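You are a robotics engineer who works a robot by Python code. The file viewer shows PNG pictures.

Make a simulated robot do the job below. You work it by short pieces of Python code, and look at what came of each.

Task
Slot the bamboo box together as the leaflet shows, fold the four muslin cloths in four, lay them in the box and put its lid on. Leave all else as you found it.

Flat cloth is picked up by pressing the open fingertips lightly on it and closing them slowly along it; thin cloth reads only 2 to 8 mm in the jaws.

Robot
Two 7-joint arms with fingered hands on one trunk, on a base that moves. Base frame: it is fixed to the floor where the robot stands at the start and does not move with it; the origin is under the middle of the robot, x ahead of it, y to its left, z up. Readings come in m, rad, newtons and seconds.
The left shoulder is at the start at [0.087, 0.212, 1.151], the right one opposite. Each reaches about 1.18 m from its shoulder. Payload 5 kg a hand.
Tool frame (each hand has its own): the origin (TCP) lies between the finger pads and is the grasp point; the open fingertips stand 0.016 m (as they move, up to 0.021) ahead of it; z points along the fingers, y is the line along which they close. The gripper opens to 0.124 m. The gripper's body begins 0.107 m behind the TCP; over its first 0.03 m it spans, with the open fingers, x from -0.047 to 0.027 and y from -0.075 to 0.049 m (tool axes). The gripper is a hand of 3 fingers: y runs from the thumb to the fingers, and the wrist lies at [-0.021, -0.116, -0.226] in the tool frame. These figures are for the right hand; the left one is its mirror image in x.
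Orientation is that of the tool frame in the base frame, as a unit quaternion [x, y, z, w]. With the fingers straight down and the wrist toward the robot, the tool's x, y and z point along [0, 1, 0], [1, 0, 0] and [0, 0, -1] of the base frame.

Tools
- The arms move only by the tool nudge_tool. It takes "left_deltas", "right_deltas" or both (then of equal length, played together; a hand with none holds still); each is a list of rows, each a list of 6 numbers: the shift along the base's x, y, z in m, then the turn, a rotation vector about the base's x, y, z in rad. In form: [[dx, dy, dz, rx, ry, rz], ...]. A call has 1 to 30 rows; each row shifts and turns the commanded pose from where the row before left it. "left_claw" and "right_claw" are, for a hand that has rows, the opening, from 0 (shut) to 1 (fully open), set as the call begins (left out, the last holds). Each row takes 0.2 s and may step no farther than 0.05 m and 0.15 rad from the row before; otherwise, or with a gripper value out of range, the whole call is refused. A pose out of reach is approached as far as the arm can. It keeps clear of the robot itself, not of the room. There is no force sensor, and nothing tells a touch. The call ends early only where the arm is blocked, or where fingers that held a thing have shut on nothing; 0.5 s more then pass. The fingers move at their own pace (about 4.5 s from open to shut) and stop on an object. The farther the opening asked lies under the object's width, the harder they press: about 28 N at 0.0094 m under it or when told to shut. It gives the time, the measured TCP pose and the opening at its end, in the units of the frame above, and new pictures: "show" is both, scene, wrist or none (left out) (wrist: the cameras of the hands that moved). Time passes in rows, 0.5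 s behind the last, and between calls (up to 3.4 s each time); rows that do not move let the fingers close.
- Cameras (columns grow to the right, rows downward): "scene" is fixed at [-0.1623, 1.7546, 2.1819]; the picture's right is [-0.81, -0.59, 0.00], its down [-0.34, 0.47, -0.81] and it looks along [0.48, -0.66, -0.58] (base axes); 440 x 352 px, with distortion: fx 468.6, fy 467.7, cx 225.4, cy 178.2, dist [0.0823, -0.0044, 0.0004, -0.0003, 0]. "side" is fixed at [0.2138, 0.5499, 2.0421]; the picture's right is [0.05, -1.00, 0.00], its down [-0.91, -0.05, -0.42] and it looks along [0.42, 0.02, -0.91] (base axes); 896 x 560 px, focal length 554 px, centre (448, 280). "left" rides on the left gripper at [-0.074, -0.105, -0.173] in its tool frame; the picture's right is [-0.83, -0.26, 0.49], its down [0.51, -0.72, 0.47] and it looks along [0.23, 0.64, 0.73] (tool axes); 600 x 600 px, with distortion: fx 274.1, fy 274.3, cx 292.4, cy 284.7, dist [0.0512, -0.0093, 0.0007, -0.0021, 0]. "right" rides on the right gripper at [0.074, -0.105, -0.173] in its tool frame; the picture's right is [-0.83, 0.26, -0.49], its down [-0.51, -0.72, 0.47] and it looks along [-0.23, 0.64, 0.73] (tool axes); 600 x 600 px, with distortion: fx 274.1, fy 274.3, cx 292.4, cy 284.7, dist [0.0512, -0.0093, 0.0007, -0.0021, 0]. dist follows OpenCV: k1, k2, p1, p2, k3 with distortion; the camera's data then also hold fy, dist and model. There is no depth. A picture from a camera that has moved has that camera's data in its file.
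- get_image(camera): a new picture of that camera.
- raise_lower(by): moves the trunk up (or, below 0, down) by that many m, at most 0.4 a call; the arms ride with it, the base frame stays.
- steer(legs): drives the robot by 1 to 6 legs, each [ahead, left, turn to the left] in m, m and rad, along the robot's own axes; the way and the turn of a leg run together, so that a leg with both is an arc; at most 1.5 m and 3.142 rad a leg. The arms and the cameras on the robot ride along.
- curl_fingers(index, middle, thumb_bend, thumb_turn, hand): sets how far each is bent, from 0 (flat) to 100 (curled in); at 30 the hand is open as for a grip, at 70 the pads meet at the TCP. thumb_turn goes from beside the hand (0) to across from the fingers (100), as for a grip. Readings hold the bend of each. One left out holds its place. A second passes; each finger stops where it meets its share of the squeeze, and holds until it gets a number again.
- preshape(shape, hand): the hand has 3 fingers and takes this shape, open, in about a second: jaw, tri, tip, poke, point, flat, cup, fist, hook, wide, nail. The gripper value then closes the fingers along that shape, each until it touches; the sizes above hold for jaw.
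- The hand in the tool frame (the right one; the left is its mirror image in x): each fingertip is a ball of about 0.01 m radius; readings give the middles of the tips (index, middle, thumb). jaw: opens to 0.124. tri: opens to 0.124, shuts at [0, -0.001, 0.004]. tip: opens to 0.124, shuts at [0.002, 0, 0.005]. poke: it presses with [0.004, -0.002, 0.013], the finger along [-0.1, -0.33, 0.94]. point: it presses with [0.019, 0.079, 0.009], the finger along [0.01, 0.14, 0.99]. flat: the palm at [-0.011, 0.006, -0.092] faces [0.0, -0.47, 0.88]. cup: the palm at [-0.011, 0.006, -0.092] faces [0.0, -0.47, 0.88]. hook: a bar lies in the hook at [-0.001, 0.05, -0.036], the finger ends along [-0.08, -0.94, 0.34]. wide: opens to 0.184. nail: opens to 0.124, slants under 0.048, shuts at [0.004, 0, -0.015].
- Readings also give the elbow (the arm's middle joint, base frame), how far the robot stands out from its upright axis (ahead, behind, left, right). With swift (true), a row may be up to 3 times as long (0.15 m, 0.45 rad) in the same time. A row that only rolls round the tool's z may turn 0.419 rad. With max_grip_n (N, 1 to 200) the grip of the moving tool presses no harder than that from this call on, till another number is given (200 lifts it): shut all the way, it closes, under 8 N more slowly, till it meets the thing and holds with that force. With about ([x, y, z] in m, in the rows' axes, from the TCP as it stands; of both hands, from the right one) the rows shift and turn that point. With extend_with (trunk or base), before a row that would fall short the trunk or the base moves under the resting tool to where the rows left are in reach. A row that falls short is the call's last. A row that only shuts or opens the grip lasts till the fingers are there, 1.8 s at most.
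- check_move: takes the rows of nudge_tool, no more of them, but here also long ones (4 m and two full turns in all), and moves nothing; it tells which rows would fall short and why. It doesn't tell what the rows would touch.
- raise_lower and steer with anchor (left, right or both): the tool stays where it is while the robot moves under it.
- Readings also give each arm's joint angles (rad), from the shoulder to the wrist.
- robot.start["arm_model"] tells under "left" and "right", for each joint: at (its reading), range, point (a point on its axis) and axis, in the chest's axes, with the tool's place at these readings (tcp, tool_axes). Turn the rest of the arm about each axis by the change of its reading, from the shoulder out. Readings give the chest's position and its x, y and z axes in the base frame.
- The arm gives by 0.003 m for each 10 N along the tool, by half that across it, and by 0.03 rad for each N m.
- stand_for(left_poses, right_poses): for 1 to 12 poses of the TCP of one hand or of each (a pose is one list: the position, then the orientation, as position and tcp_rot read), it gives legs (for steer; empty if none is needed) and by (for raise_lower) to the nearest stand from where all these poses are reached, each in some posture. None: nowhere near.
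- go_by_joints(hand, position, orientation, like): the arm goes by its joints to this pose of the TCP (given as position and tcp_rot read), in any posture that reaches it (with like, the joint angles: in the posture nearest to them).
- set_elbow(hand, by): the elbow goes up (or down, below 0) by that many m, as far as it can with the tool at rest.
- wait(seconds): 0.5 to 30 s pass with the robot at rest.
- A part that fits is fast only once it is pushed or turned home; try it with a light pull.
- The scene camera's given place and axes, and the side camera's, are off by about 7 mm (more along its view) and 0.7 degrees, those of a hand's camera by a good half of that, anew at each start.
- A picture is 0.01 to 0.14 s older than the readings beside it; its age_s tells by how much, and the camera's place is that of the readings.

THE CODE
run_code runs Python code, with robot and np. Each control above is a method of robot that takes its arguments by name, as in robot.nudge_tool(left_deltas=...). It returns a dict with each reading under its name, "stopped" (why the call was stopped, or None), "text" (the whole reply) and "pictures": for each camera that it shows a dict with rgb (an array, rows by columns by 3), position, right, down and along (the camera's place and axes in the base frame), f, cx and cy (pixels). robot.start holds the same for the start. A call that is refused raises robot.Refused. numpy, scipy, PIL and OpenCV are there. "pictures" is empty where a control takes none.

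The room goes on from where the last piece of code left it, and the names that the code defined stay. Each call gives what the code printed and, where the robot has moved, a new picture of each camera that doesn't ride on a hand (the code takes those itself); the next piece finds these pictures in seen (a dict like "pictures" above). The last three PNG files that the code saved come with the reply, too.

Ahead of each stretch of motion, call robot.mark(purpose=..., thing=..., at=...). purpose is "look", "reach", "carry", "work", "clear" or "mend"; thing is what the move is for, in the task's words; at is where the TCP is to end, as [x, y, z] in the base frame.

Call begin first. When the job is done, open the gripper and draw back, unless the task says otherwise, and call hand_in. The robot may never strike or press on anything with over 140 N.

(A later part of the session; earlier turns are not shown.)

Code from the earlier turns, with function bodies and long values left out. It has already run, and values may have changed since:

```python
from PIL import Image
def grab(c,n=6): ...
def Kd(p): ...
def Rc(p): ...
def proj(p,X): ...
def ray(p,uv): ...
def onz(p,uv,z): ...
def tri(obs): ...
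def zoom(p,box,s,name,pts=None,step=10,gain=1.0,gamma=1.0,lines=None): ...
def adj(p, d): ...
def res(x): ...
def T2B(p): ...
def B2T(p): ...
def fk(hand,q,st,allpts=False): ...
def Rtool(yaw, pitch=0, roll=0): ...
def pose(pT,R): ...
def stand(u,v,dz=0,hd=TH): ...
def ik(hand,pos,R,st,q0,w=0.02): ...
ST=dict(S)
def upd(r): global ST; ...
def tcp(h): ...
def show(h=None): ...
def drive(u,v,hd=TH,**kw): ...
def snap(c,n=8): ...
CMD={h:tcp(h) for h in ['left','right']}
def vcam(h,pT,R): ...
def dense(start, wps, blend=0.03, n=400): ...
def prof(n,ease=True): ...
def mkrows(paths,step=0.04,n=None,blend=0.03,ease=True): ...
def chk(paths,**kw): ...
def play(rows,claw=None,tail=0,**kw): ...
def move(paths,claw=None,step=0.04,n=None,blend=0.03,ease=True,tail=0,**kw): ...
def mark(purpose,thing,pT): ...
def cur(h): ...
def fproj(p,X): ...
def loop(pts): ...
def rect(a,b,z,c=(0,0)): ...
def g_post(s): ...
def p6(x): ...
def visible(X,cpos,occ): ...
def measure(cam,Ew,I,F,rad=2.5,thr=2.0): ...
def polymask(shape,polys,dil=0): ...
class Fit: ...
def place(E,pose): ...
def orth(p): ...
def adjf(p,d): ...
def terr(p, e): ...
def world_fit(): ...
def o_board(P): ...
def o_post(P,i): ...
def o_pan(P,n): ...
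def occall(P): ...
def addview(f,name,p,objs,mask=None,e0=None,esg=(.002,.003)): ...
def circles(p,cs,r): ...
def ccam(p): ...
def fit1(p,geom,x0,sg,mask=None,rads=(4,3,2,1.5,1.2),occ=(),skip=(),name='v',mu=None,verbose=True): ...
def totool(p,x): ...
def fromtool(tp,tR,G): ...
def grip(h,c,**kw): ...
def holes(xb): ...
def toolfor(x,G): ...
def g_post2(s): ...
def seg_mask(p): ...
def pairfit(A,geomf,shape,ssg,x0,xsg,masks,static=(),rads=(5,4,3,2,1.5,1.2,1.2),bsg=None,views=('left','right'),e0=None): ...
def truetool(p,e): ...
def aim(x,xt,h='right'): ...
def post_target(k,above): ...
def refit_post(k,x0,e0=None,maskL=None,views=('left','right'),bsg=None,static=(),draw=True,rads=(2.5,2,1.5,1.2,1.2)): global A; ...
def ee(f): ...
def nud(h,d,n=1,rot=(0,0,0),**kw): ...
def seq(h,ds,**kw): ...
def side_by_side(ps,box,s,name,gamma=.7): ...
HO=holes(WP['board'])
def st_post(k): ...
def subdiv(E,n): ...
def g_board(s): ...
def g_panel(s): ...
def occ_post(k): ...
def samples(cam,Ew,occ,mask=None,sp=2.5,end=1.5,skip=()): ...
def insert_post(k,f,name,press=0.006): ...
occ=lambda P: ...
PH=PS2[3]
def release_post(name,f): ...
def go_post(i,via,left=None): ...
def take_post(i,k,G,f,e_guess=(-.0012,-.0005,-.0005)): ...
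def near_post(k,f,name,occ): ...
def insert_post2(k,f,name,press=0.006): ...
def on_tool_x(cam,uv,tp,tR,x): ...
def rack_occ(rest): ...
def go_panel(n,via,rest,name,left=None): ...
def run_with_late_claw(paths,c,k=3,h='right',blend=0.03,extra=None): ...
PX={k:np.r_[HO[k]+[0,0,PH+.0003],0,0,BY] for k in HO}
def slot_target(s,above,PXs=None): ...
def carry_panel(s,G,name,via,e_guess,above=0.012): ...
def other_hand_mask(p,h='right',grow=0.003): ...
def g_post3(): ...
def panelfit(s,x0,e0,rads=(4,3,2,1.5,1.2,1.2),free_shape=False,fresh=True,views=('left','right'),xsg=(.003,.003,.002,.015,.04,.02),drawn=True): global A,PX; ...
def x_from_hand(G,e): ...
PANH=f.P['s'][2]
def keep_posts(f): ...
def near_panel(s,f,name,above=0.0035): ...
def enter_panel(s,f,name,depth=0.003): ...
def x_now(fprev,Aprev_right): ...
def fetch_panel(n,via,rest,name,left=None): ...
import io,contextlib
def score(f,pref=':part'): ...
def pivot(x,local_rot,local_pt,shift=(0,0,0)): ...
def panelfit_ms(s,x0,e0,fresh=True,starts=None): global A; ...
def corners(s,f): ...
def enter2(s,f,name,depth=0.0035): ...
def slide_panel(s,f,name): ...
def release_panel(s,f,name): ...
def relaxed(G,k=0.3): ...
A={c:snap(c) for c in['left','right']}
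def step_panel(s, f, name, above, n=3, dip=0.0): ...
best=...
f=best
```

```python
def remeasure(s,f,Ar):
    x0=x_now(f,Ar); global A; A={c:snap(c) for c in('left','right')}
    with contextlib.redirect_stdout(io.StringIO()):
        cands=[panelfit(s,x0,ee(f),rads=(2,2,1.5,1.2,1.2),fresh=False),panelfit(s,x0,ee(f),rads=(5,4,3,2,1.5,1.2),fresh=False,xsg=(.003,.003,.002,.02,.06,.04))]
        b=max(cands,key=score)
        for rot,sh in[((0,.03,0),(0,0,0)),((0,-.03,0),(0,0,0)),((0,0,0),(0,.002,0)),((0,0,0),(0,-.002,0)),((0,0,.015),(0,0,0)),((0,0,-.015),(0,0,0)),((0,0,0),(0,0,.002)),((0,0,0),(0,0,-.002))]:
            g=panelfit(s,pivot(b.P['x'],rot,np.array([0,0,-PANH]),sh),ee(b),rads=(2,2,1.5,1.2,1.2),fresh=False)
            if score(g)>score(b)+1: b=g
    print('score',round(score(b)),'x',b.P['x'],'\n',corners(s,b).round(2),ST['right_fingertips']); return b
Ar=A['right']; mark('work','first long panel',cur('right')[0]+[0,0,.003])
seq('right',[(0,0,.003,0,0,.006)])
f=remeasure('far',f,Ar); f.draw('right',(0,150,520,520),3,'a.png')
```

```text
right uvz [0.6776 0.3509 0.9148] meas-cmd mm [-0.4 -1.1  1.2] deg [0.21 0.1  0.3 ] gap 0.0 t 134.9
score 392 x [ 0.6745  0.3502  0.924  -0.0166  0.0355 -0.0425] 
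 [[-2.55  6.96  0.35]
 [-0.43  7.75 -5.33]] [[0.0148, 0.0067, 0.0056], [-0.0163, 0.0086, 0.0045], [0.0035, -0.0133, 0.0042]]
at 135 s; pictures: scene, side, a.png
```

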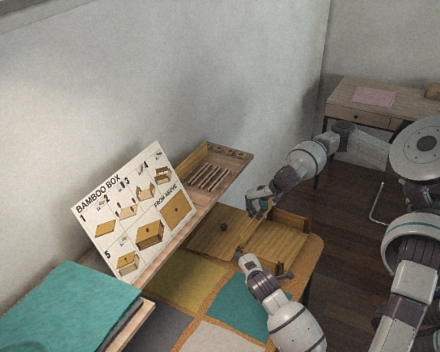

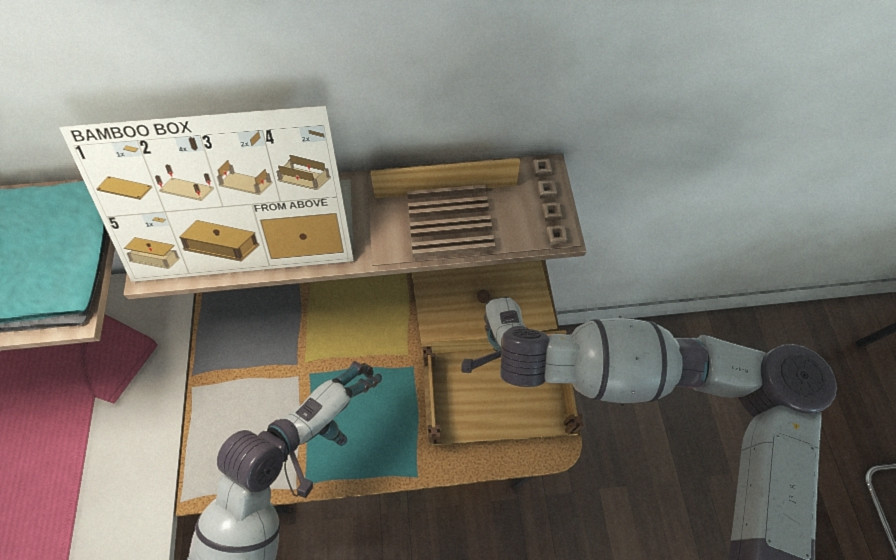

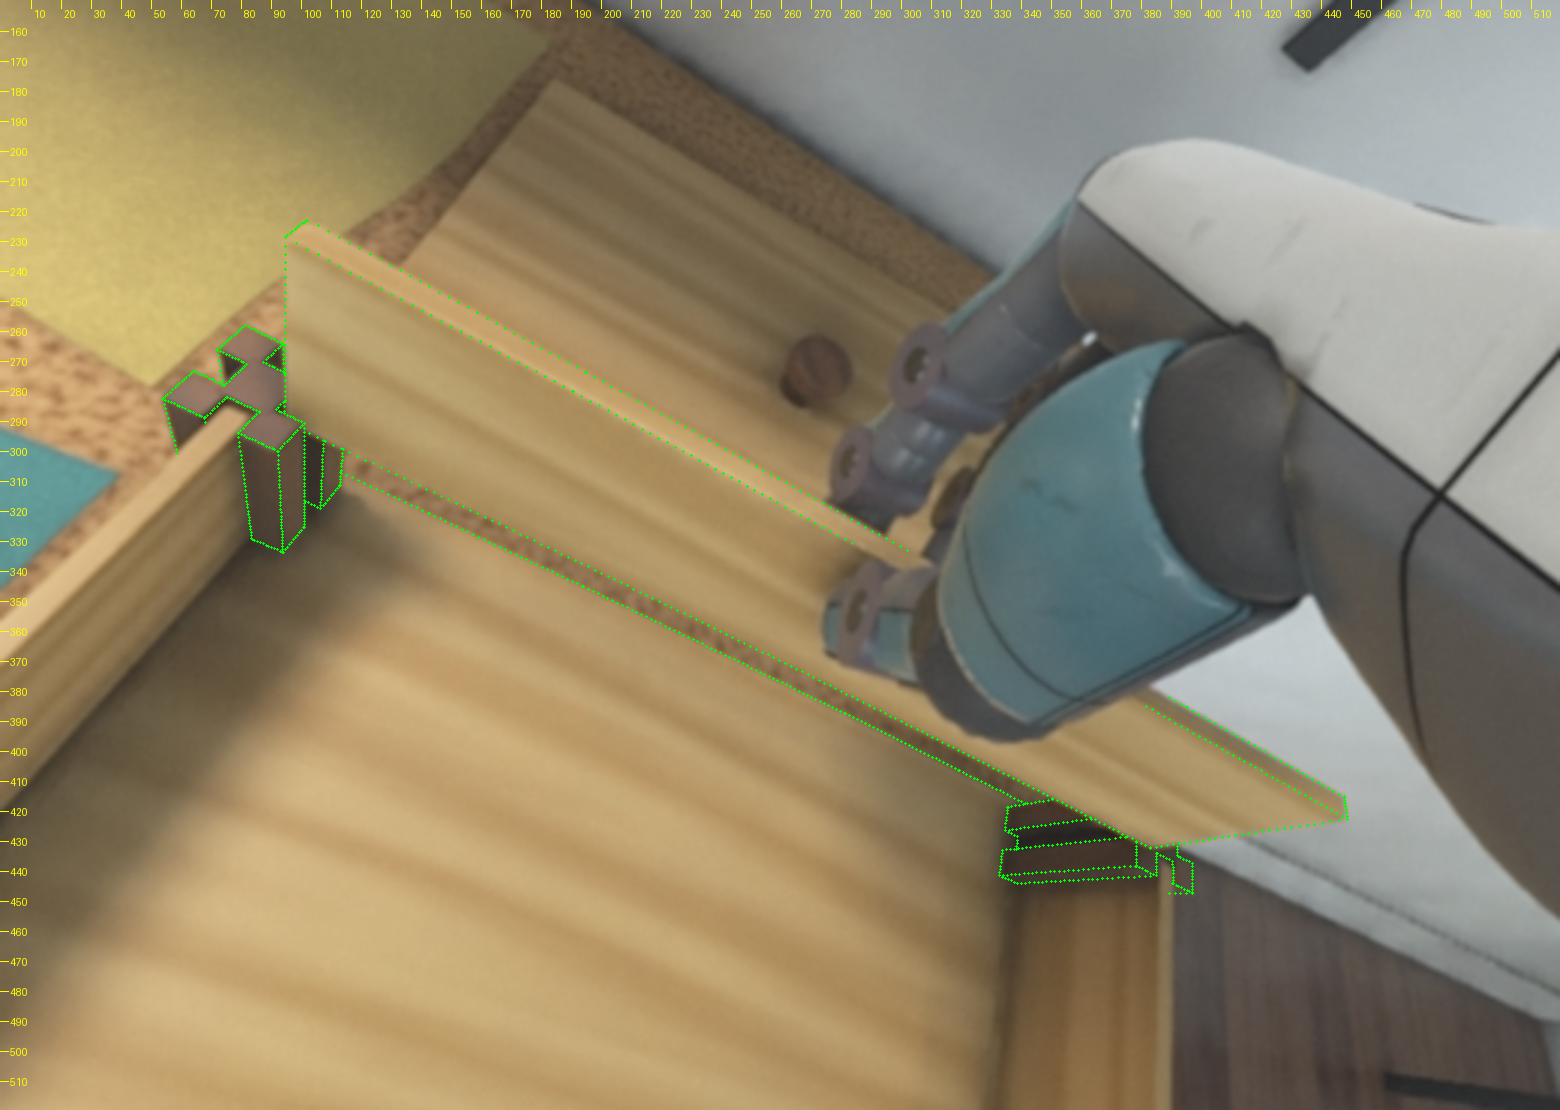

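```python
print({k:f.P[k] for k in HO})
Ar=A['right']
r=play({'right':np.zeros((2,6))},claw={'right':0.0},max_grip_n=12)
f=remeasure('far',f,Ar); print({k:f.P[k] for k in HO}); f.draw('right',(0,150,520,520),3,'a.png')
```

```text
{'FL': array([ 0.6787,  0.502 ,  0.8536, -0.009 , -0.0065, -0.0349]), 'FR': array([ 0.6682,  0.197 ,  0.8531, -0.0004, -0.0024, -0.0163]), 'NL': array([ 0.5031,  0.5079,  0.853 , -0.0085, -0.0033, -0.05  ]), 'NR': array([ 0.4936,  0.2035,  0.8526, -0.0022, -0.0063,  0.0167])}
right uvz [0.6774 0.3511 0.9157] meas-cmd mm [-0.6 -0.8  2.1] deg [ 0.22  0.09 -0.02] gap 0.0011 t 135.8
score 385 x [ 0.6732  0.3495  0.9251 -0.0255  0.0542 -0.0706] 
 [[-9.23  5.61  3.02]
 [-0.13  8.38 -5.66]] [[0.0094, 0.0077, 0.0045], [-0.0163, 0.0086, 0.0045], [-0.0002, -0.0128, 0.0026]]
{'FL': array([ 0.6799,  0.501 ,  0.8537,  0.0041, -0.0001, -0.0547]), 'FR': array([ 0.6682,  0.1972,  0.853 ,  0.0007, -0.0035, -0.0149]), 'NL': array([ 0.5025,  0.5082,  0.8529, -0.0044, -0.0052, -0.0482]), 'NR': array([ 0.4933,  0.2033,  0.8528, -0.0023, -0.005 ,  0.0155])}
at 136 s; pictures: scene, side, a.png
```

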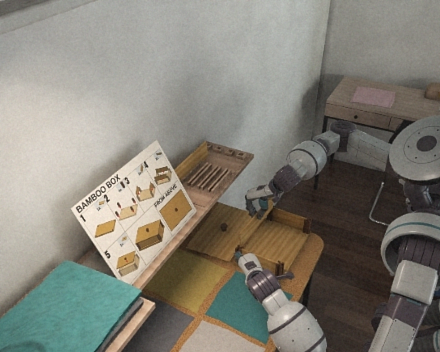

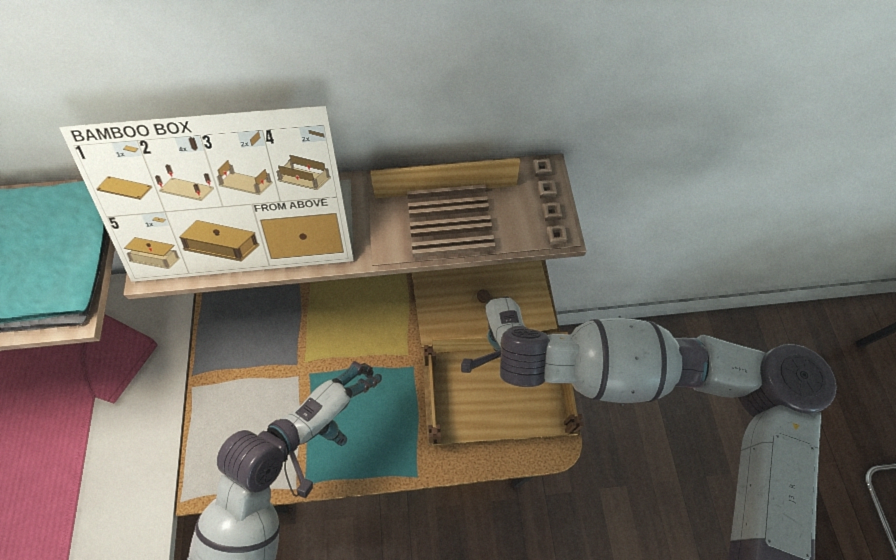

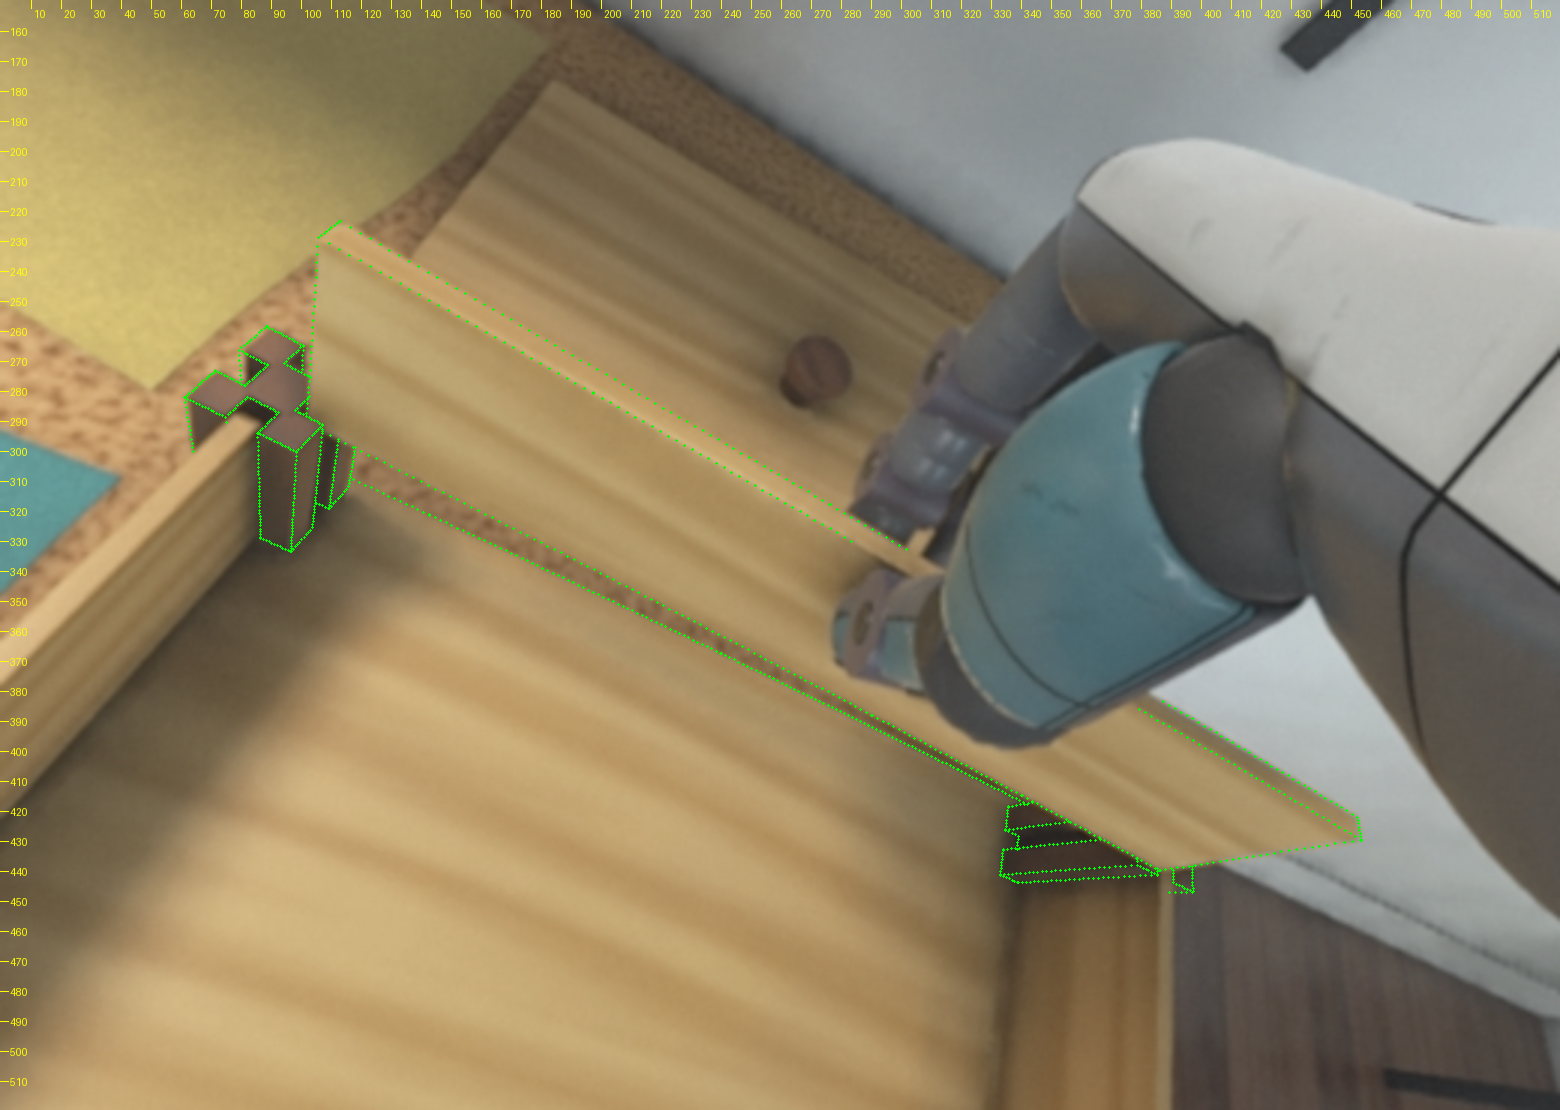

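```python
Ar=A['right']
seq('right',[(.0005,.0002,0,0,0,.018),(.0005,.0002,0,0,0,.018)])
f=remeasure('far',f,Ar); print({k:f.P[k] for k in ('FL','FR')}); f.draw('right',(0,150,520,520),3,'a.png')
```

```text
right uvz [0.6786 0.352  0.9148] meas-cmd mm [-0.4 -0.3  1.2] deg [ 0.12  0.05 -0.13] gap 0.0014 t 136.5
score 386 x [ 0.675   0.3496  0.9245 -0.0216  0.0514 -0.0536] 
 [[-4.78  5.94  1.74]
 [-0.16  8.13 -5.54]] [[0.0083, 0.0082, 0.0054], [-0.0157, 0.0078, 0.0052], [-0.0002, -0.0128, 0.0026]]
{'FL': array([ 0.6796,  0.5012,  0.8536,  0.0023,  0.0006, -0.0613]), 'FR': array([ 0.6682,  0.1971,  0.853 ,  0.0005, -0.0037, -0.0168])}
at 137 s; pictures: scene, side, a.png
```

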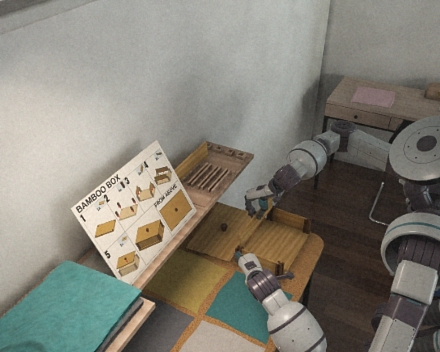

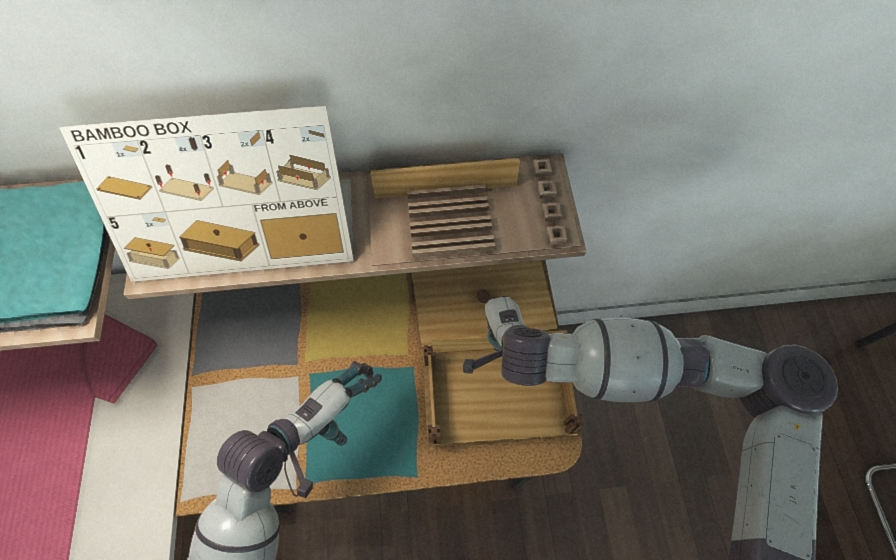

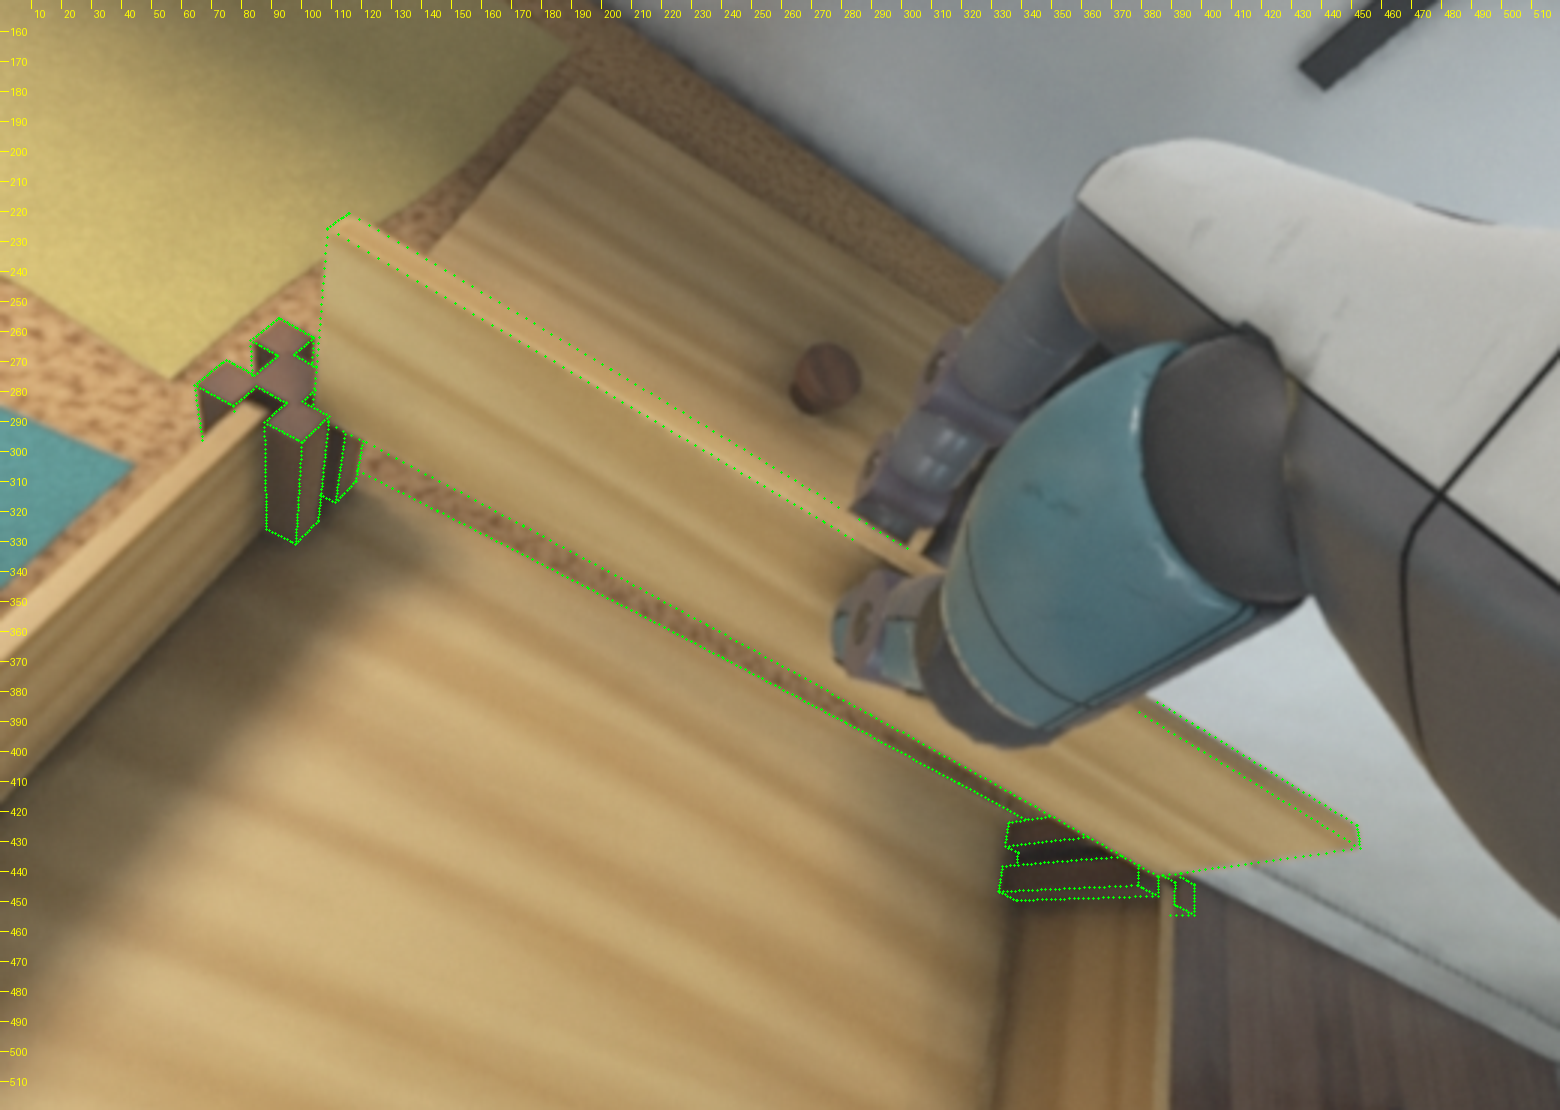

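```python
Ar=A['right']
seq('right',[(-.0002,.0005,.0003,0,0,.015),(-.0002,.0005,0,0,0,.015)])
f=remeasure('far',f,Ar); print({k:f.P[k] for k in ('FL','FR')})
```

```text
right uvz [0.6788 0.353  0.9155] meas-cmd mm [ 0.2 -0.3  1.6] deg [0.11 0.08 0.01] gap 0.0014 t 137.2
score 383 x [ 0.6752  0.3502  0.9251 -0.0246  0.0456 -0.042 ] 
 [[-2.61  6.21  2.6 ]
 [-0.5   7.96 -5.27]] [[0.0083, 0.0082, 0.0054], [-0.0157, 0.0078, 0.0052], [-0.0002, -0.0128, 0.0026]]
{'FL': array([ 0.6788,  0.5015,  0.8535, -0.0016, -0.0053, -0.0535]), 'FR': array([ 0.6684,  0.1971,  0.8531,  0.0012, -0.0014, -0.014 ])}
at 137 s; pictures: scene, side
```

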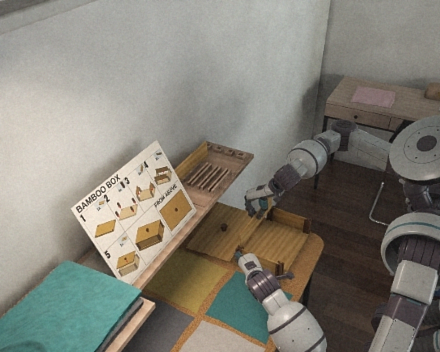

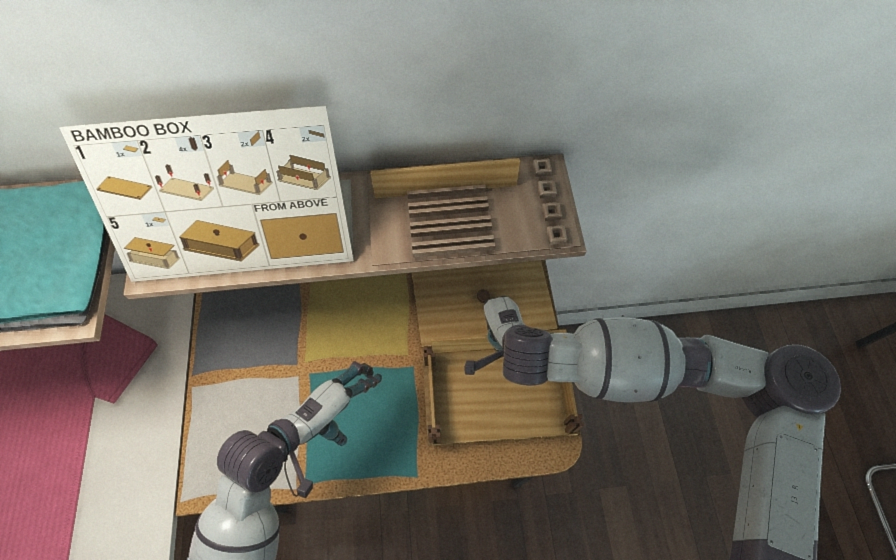

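```python
Ar=A['right']; keep_posts(f)
xt=pivot(slot_target('far',-0.0052),(-0.0075/0.2905,0,0),np.array([0,0.2905/2,-PANH]))
w=aim(f.P['x'],xt); print(w[0]-cur('right')[0]); move({'right':[w]},n=3)
f=remeasure('far',f,Ar); print({k:f.P[k] for k in ('FL','FR')})
```

```text
[-0.0013  0.0011 -0.0005]
right uvz [0.677  0.3532 0.915 ] meas-cmd mm [-0.3 -1.2  1.6] deg [ 0.21  0.39 -0.02] gap 0.0014 t 138.1
score 382 x [ 0.6737  0.3498  0.9241 -0.0183  0.0108 -0.0346] 
 [[-0.66  6.24  0.47]
 [-0.27  8.02 -5.27]] [[0.0083, 0.0082, 0.0054], [-0.0157, 0.0078, 0.0052], [-0.0002, -0.0128, 0.0026]]
{'FL': array([ 0.6786,  0.5016,  0.8534, -0.0043, -0.0083, -0.065 ]), 'FR': array([ 0.6684,  0.1971,  0.8531,  0.002 , -0.0016, -0.0227])}
at 138 s; pictures: scene, side
```

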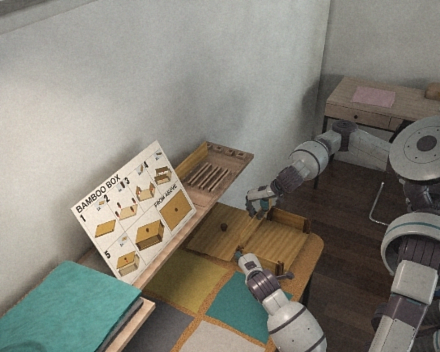

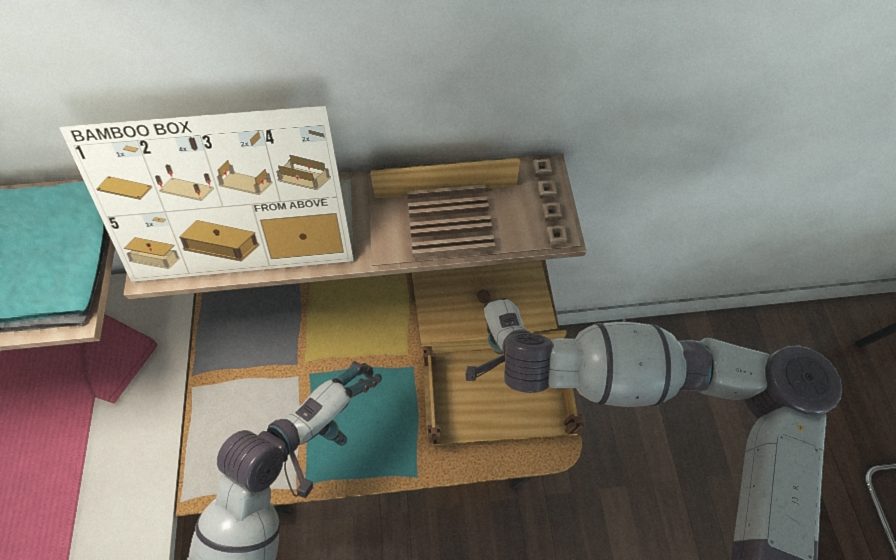

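```python
Ar=A['right']; keep_posts(f)
mark('work','first long panel',cur('right')[0]-[0,0,.07])
seq('right',[(.0005,.0007,0),(0,0,-.0015),(0,0,-.002)])
f=remeasure('far',f,Ar); print({k:f.P[k] for k in ('FL','FR')})
```

```text
right uvz [0.6777 0.3536 0.9119] meas-cmd mm [-0.1 -1.5  2. ] deg [ 0.21  0.39 -0.11] gap 0.0011 t 139.2
score 379 x [ 0.674   0.3498  0.921  -0.0049  0.0065 -0.0308] 
 [[ 0.47  7.33 -4.54]
 [-0.28  7.22 -6.37]] [[0.0083, 0.0082, 0.0054], [-0.0157, 0.0078, 0.0052], [0.0001, -0.0128, 0.0039]]
{'FL': array([ 0.6786,  0.5018,  0.8534, -0.0057, -0.0093, -0.0619]), 'FR': array([ 0.6684,  0.1969,  0.8531,  0.0021, -0.0014, -0.0194])}
at 139 s; pictures: scene, side
```

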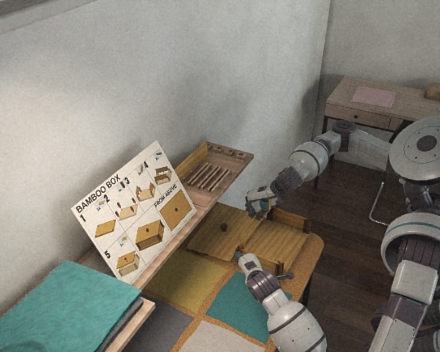

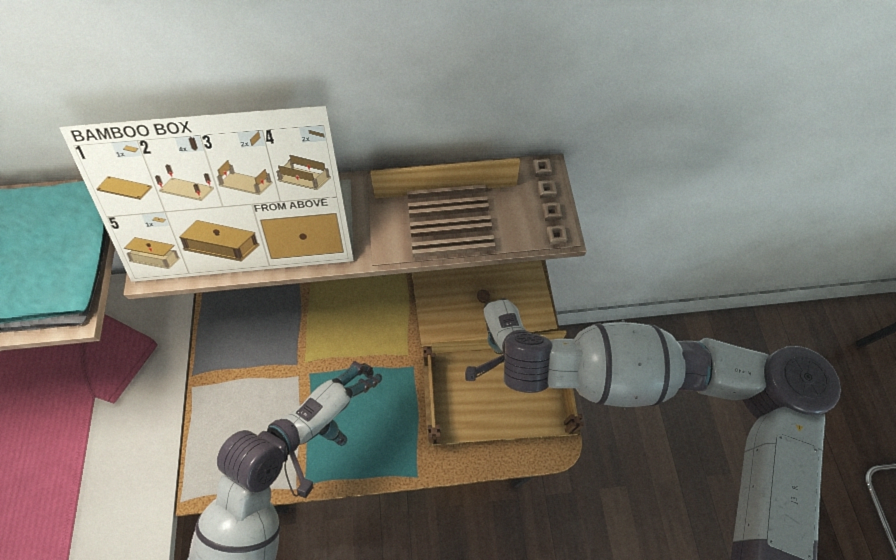

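```python
def slide_panel(s,f,name):
    keep_posts(f); Ar=A['right']; g0=tcp('right')[0][2]-CMD['right'][0][2]
    xt=slot_target(s,-PH+0.002); w=aim(f.P['x'],xt); mark('work',name,w[0]-[0,0,.002])
    move({'right':[w]},step=0.012)
    give=tcp('right')[0][2]-CMD['right'][0][2]-g0
    if give<0.002: seq('right',[(0,0,-.003),(0,0,-.003)])
    f=remeasure(s,f,Ar); print({k:f.P[k] for k in HO}); return f
f=slide_panel('far',f,'first long panel')
f.draw('right',(0,150,520,520),3,'a.png'); f.draw('left',(280,100,600,380),4,'b.png')
```

```text
right uvz [0.6771 0.3544 0.845 ] meas-cmd mm [-0.1 -0.4  1.8] deg [0.16 0.34 0.04] gap 0.0007 t 141.2
right uvz [0.6769 0.354  0.8424] meas-cmd mm [-0.3 -0.8  5.2] deg [0.22 0.1  0.04] gap 0.0007 t 141.8
score 238 x [ 0.673   0.3489  0.8526 -0.0022 -0.0556 -0.0309] 
 [[  3.92   6.5  -73.38]
 [  2.83   7.37 -74.08]] [[0.0083, 0.0082, 0.0054], [-0.0157, 0.0078, 0.0052], [0.0001, -0.0128, 0.0039]]
{'FL': array([ 0.6787,  0.5017,  0.8533, -0.0027, -0.0099, -0.0856]), 'FR': array([ 0.6681,  0.197 ,  0.853 ,  0.0025, -0.0033, -0.0428]), 'NL': array([ 0.5031,  0.5084,  0.8531, -0.008 , -0.0034, -0.048 ]), 'NR': array([ 0.4937,  0.2034,  0.8527, -0.002 , -0.0062,  0.0208])}
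at 142 s; pictures: scene, side, a.png, b.png
```

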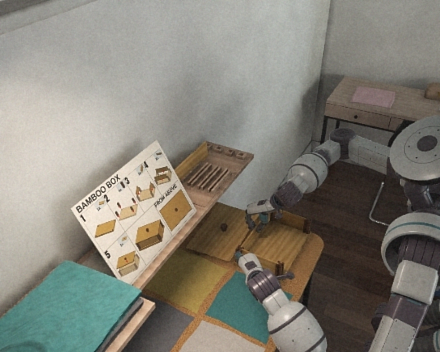

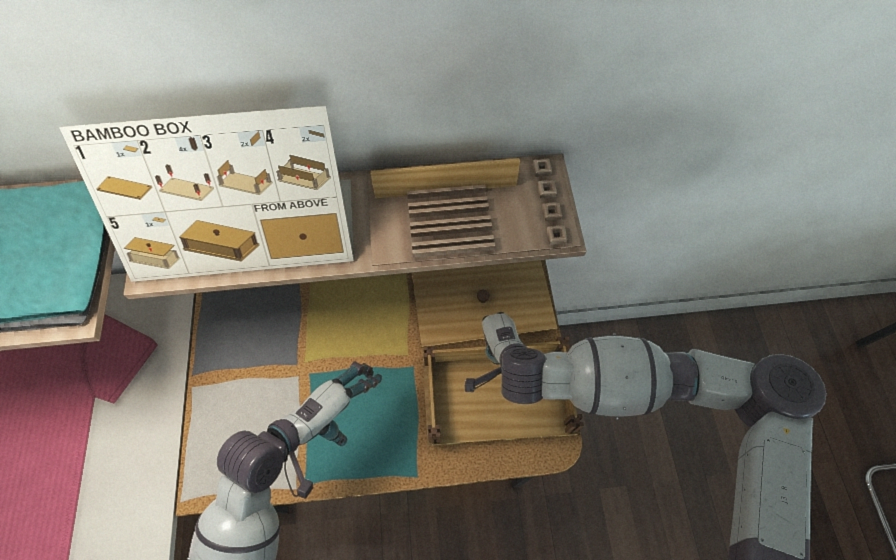

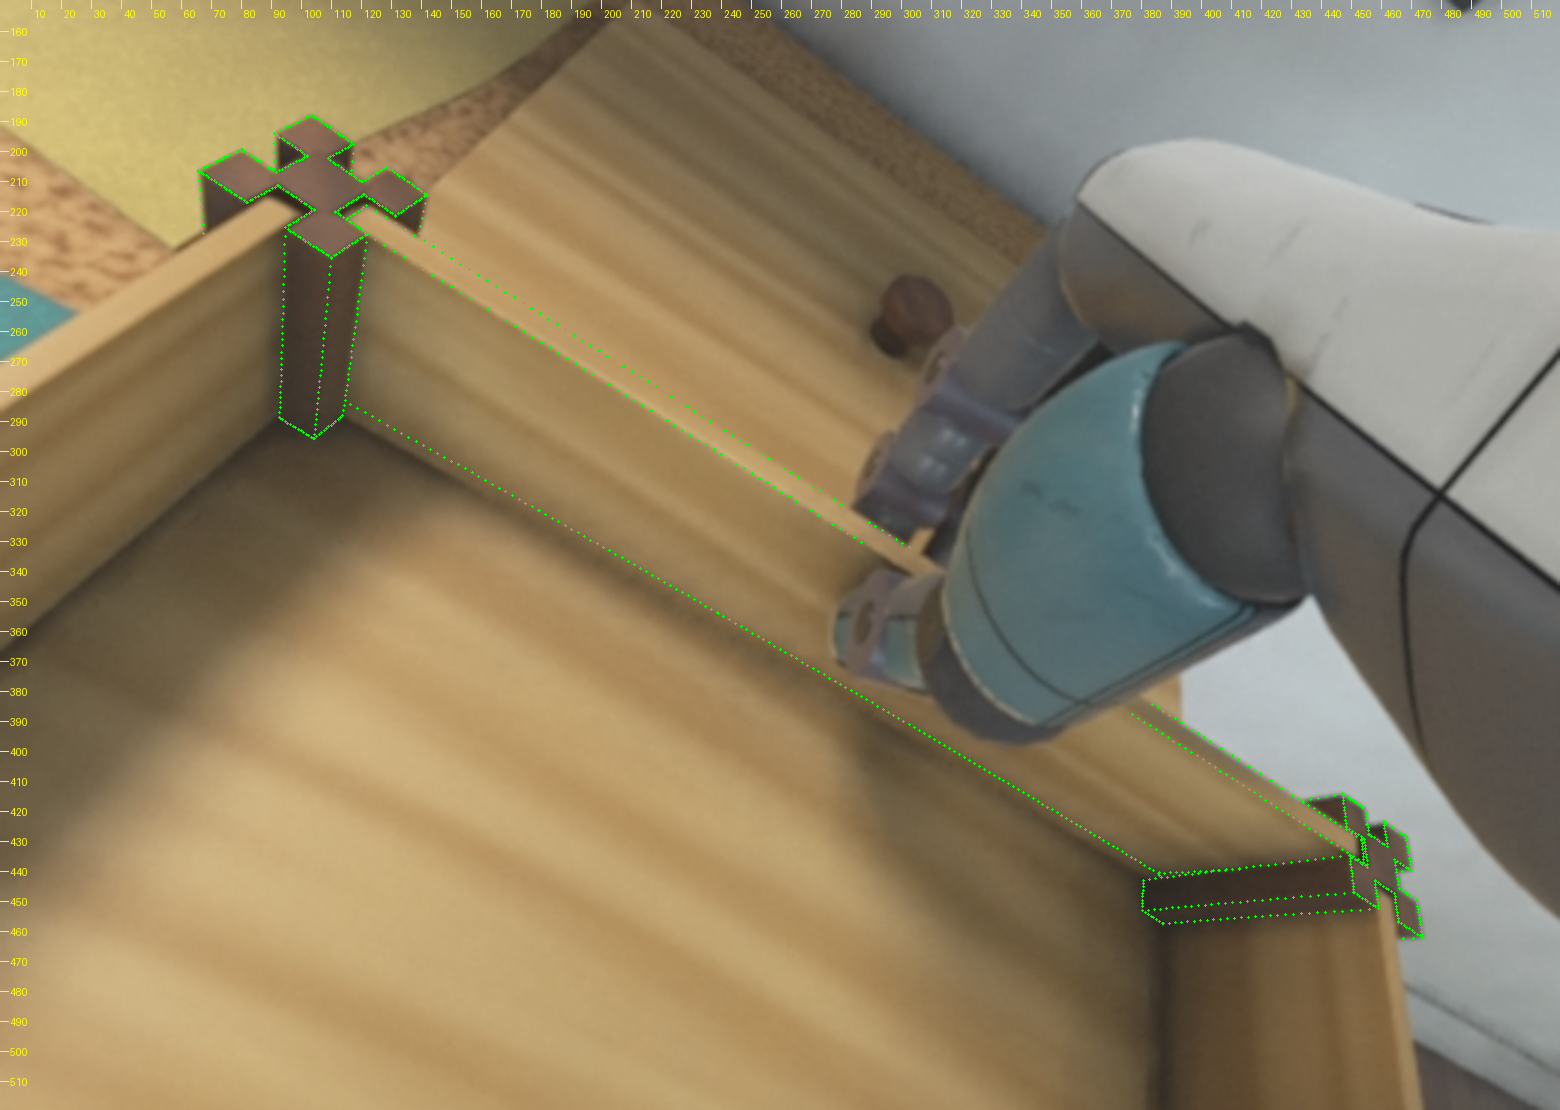

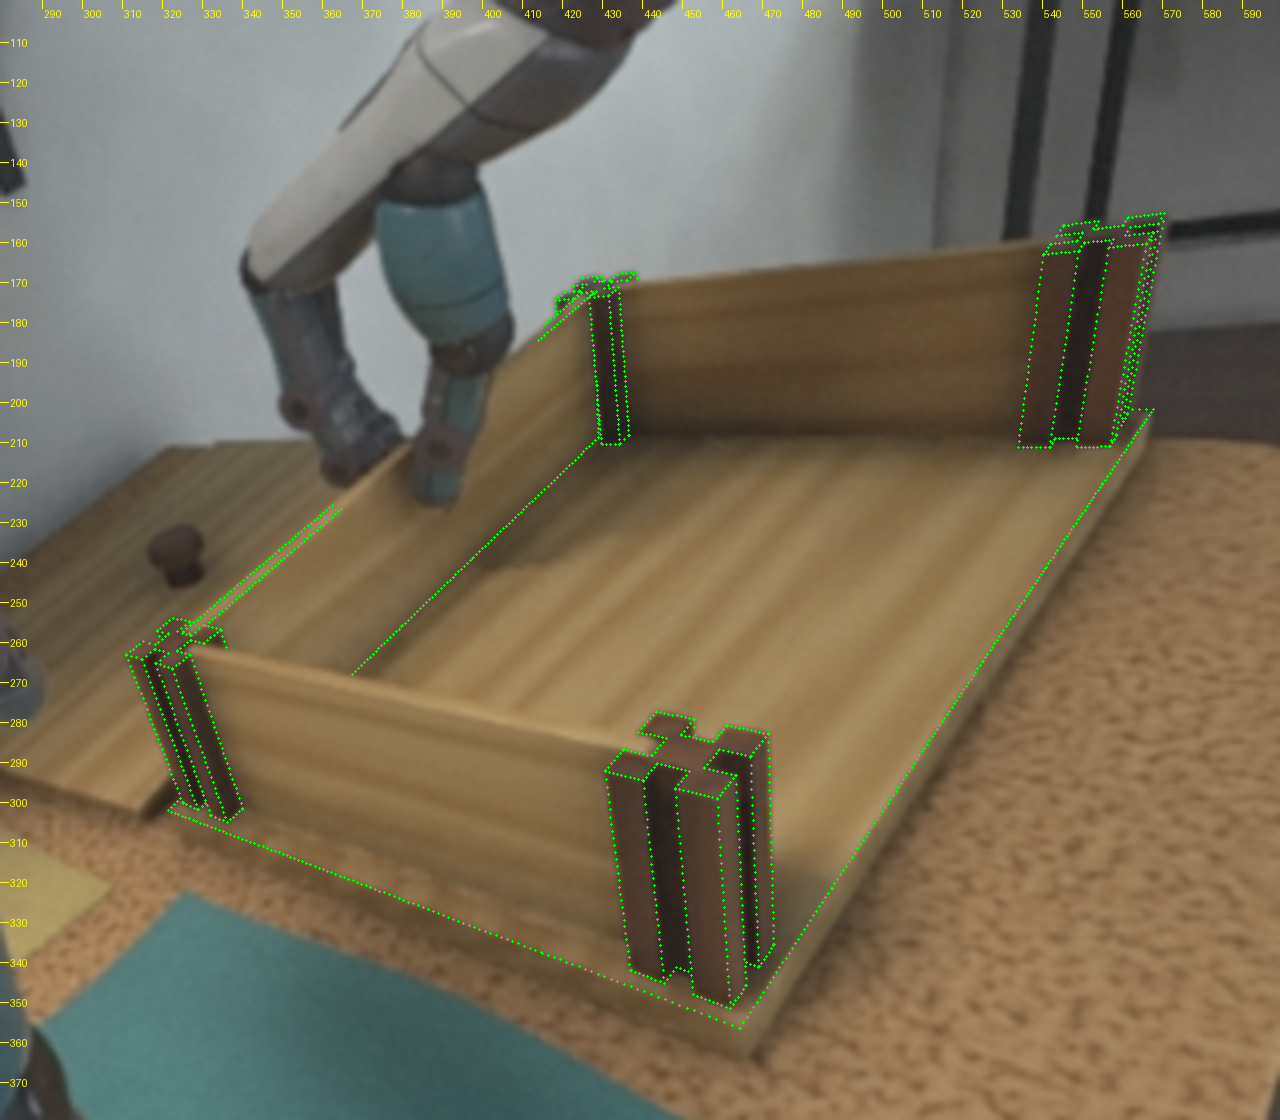

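```python
import inspect
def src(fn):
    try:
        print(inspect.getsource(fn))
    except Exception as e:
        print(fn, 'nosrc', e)
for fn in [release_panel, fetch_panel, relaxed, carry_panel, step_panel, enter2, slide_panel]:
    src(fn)
```

```text
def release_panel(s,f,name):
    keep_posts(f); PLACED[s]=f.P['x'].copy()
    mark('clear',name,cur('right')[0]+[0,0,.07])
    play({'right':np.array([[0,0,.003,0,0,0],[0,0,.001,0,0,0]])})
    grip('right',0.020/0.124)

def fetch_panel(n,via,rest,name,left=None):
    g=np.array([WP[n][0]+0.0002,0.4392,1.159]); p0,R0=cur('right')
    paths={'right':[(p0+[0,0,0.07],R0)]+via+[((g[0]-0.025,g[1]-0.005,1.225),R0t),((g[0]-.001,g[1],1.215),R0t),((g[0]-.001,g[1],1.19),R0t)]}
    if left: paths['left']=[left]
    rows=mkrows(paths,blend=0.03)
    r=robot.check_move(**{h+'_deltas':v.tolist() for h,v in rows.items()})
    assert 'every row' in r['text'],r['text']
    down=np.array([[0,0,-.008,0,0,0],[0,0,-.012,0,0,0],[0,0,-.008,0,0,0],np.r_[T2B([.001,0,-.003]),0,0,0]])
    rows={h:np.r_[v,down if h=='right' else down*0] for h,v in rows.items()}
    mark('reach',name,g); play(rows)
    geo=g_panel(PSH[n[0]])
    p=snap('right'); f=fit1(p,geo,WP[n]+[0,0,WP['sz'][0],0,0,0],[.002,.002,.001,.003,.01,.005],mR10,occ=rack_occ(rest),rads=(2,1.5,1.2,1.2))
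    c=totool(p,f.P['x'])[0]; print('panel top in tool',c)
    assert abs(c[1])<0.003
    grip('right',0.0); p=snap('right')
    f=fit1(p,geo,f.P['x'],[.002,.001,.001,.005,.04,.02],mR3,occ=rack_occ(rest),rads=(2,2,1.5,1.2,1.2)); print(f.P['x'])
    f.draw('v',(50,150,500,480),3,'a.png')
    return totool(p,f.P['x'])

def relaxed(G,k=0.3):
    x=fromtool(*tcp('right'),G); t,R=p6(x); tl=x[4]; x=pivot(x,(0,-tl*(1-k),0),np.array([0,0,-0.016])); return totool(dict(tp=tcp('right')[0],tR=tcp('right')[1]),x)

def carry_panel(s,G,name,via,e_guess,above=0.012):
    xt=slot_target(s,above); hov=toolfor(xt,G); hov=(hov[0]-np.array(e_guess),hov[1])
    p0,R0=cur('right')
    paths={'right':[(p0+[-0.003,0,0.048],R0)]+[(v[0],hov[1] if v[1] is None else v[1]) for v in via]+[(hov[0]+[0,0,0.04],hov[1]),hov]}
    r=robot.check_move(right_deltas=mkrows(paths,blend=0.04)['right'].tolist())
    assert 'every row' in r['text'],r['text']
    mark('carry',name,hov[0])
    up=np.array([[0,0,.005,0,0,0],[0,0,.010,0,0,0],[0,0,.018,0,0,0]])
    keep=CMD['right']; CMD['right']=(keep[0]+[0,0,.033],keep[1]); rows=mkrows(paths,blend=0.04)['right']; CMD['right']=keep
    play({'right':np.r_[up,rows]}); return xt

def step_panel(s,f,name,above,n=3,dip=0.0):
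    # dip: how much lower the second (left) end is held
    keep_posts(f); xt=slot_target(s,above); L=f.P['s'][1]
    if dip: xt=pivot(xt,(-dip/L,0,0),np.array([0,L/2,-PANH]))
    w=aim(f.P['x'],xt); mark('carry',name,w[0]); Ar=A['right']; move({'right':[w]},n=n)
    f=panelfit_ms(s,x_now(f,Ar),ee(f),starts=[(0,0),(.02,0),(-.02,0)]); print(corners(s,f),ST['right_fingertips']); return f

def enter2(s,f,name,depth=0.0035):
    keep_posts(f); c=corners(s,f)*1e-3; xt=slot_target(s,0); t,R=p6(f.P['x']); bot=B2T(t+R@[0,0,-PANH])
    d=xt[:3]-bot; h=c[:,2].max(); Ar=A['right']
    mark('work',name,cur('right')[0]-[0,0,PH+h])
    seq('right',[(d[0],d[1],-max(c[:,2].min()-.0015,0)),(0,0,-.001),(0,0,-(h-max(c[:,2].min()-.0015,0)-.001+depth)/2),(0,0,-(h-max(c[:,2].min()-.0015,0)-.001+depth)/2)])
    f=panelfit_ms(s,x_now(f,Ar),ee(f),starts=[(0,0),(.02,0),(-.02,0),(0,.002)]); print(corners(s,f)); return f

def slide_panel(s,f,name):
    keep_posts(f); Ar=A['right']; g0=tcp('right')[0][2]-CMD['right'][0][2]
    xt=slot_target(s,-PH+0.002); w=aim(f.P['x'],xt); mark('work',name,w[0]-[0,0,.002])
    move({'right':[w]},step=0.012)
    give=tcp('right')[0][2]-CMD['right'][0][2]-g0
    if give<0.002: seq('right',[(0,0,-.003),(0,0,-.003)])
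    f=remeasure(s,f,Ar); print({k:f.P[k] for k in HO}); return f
at 142 s; pictures: none, as the robot has not moved
```

```python
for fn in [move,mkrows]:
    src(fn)
show()
A={c:snap(c) for c in('left','right')}
S1=snap('side')
Image.fromarray(S1['rgb'].astype(np.uint8)).save('a.png')
side_by_side([A['left'],A['right']],(0,0,600,600),1,'b.png')
print(f.P['x'], slot_target('far',-PH), PX)
```

```text
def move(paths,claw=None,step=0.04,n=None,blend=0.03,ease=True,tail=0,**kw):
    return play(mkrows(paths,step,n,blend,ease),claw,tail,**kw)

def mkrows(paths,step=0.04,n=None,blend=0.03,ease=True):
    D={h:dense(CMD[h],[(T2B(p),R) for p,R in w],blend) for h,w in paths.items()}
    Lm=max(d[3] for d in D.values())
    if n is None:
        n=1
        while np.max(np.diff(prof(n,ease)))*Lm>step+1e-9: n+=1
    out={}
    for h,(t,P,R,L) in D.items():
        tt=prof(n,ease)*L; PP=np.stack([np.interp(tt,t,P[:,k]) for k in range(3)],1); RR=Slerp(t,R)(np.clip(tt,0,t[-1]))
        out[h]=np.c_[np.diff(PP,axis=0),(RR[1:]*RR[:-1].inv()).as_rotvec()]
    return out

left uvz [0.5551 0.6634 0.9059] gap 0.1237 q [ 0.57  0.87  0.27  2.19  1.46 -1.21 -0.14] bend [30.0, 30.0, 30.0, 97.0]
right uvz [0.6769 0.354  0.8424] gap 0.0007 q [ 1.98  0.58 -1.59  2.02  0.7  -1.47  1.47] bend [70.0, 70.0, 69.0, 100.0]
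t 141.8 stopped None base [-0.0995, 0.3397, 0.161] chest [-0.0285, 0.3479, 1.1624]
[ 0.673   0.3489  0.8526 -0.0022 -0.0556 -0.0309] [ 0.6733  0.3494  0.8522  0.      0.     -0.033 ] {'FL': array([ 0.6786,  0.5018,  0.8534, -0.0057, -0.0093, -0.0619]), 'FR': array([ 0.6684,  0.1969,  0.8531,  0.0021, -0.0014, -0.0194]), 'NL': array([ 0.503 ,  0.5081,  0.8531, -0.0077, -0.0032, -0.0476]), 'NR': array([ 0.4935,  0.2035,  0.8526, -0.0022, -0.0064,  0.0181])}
at 142 s; pictures: a.png, b.png
```

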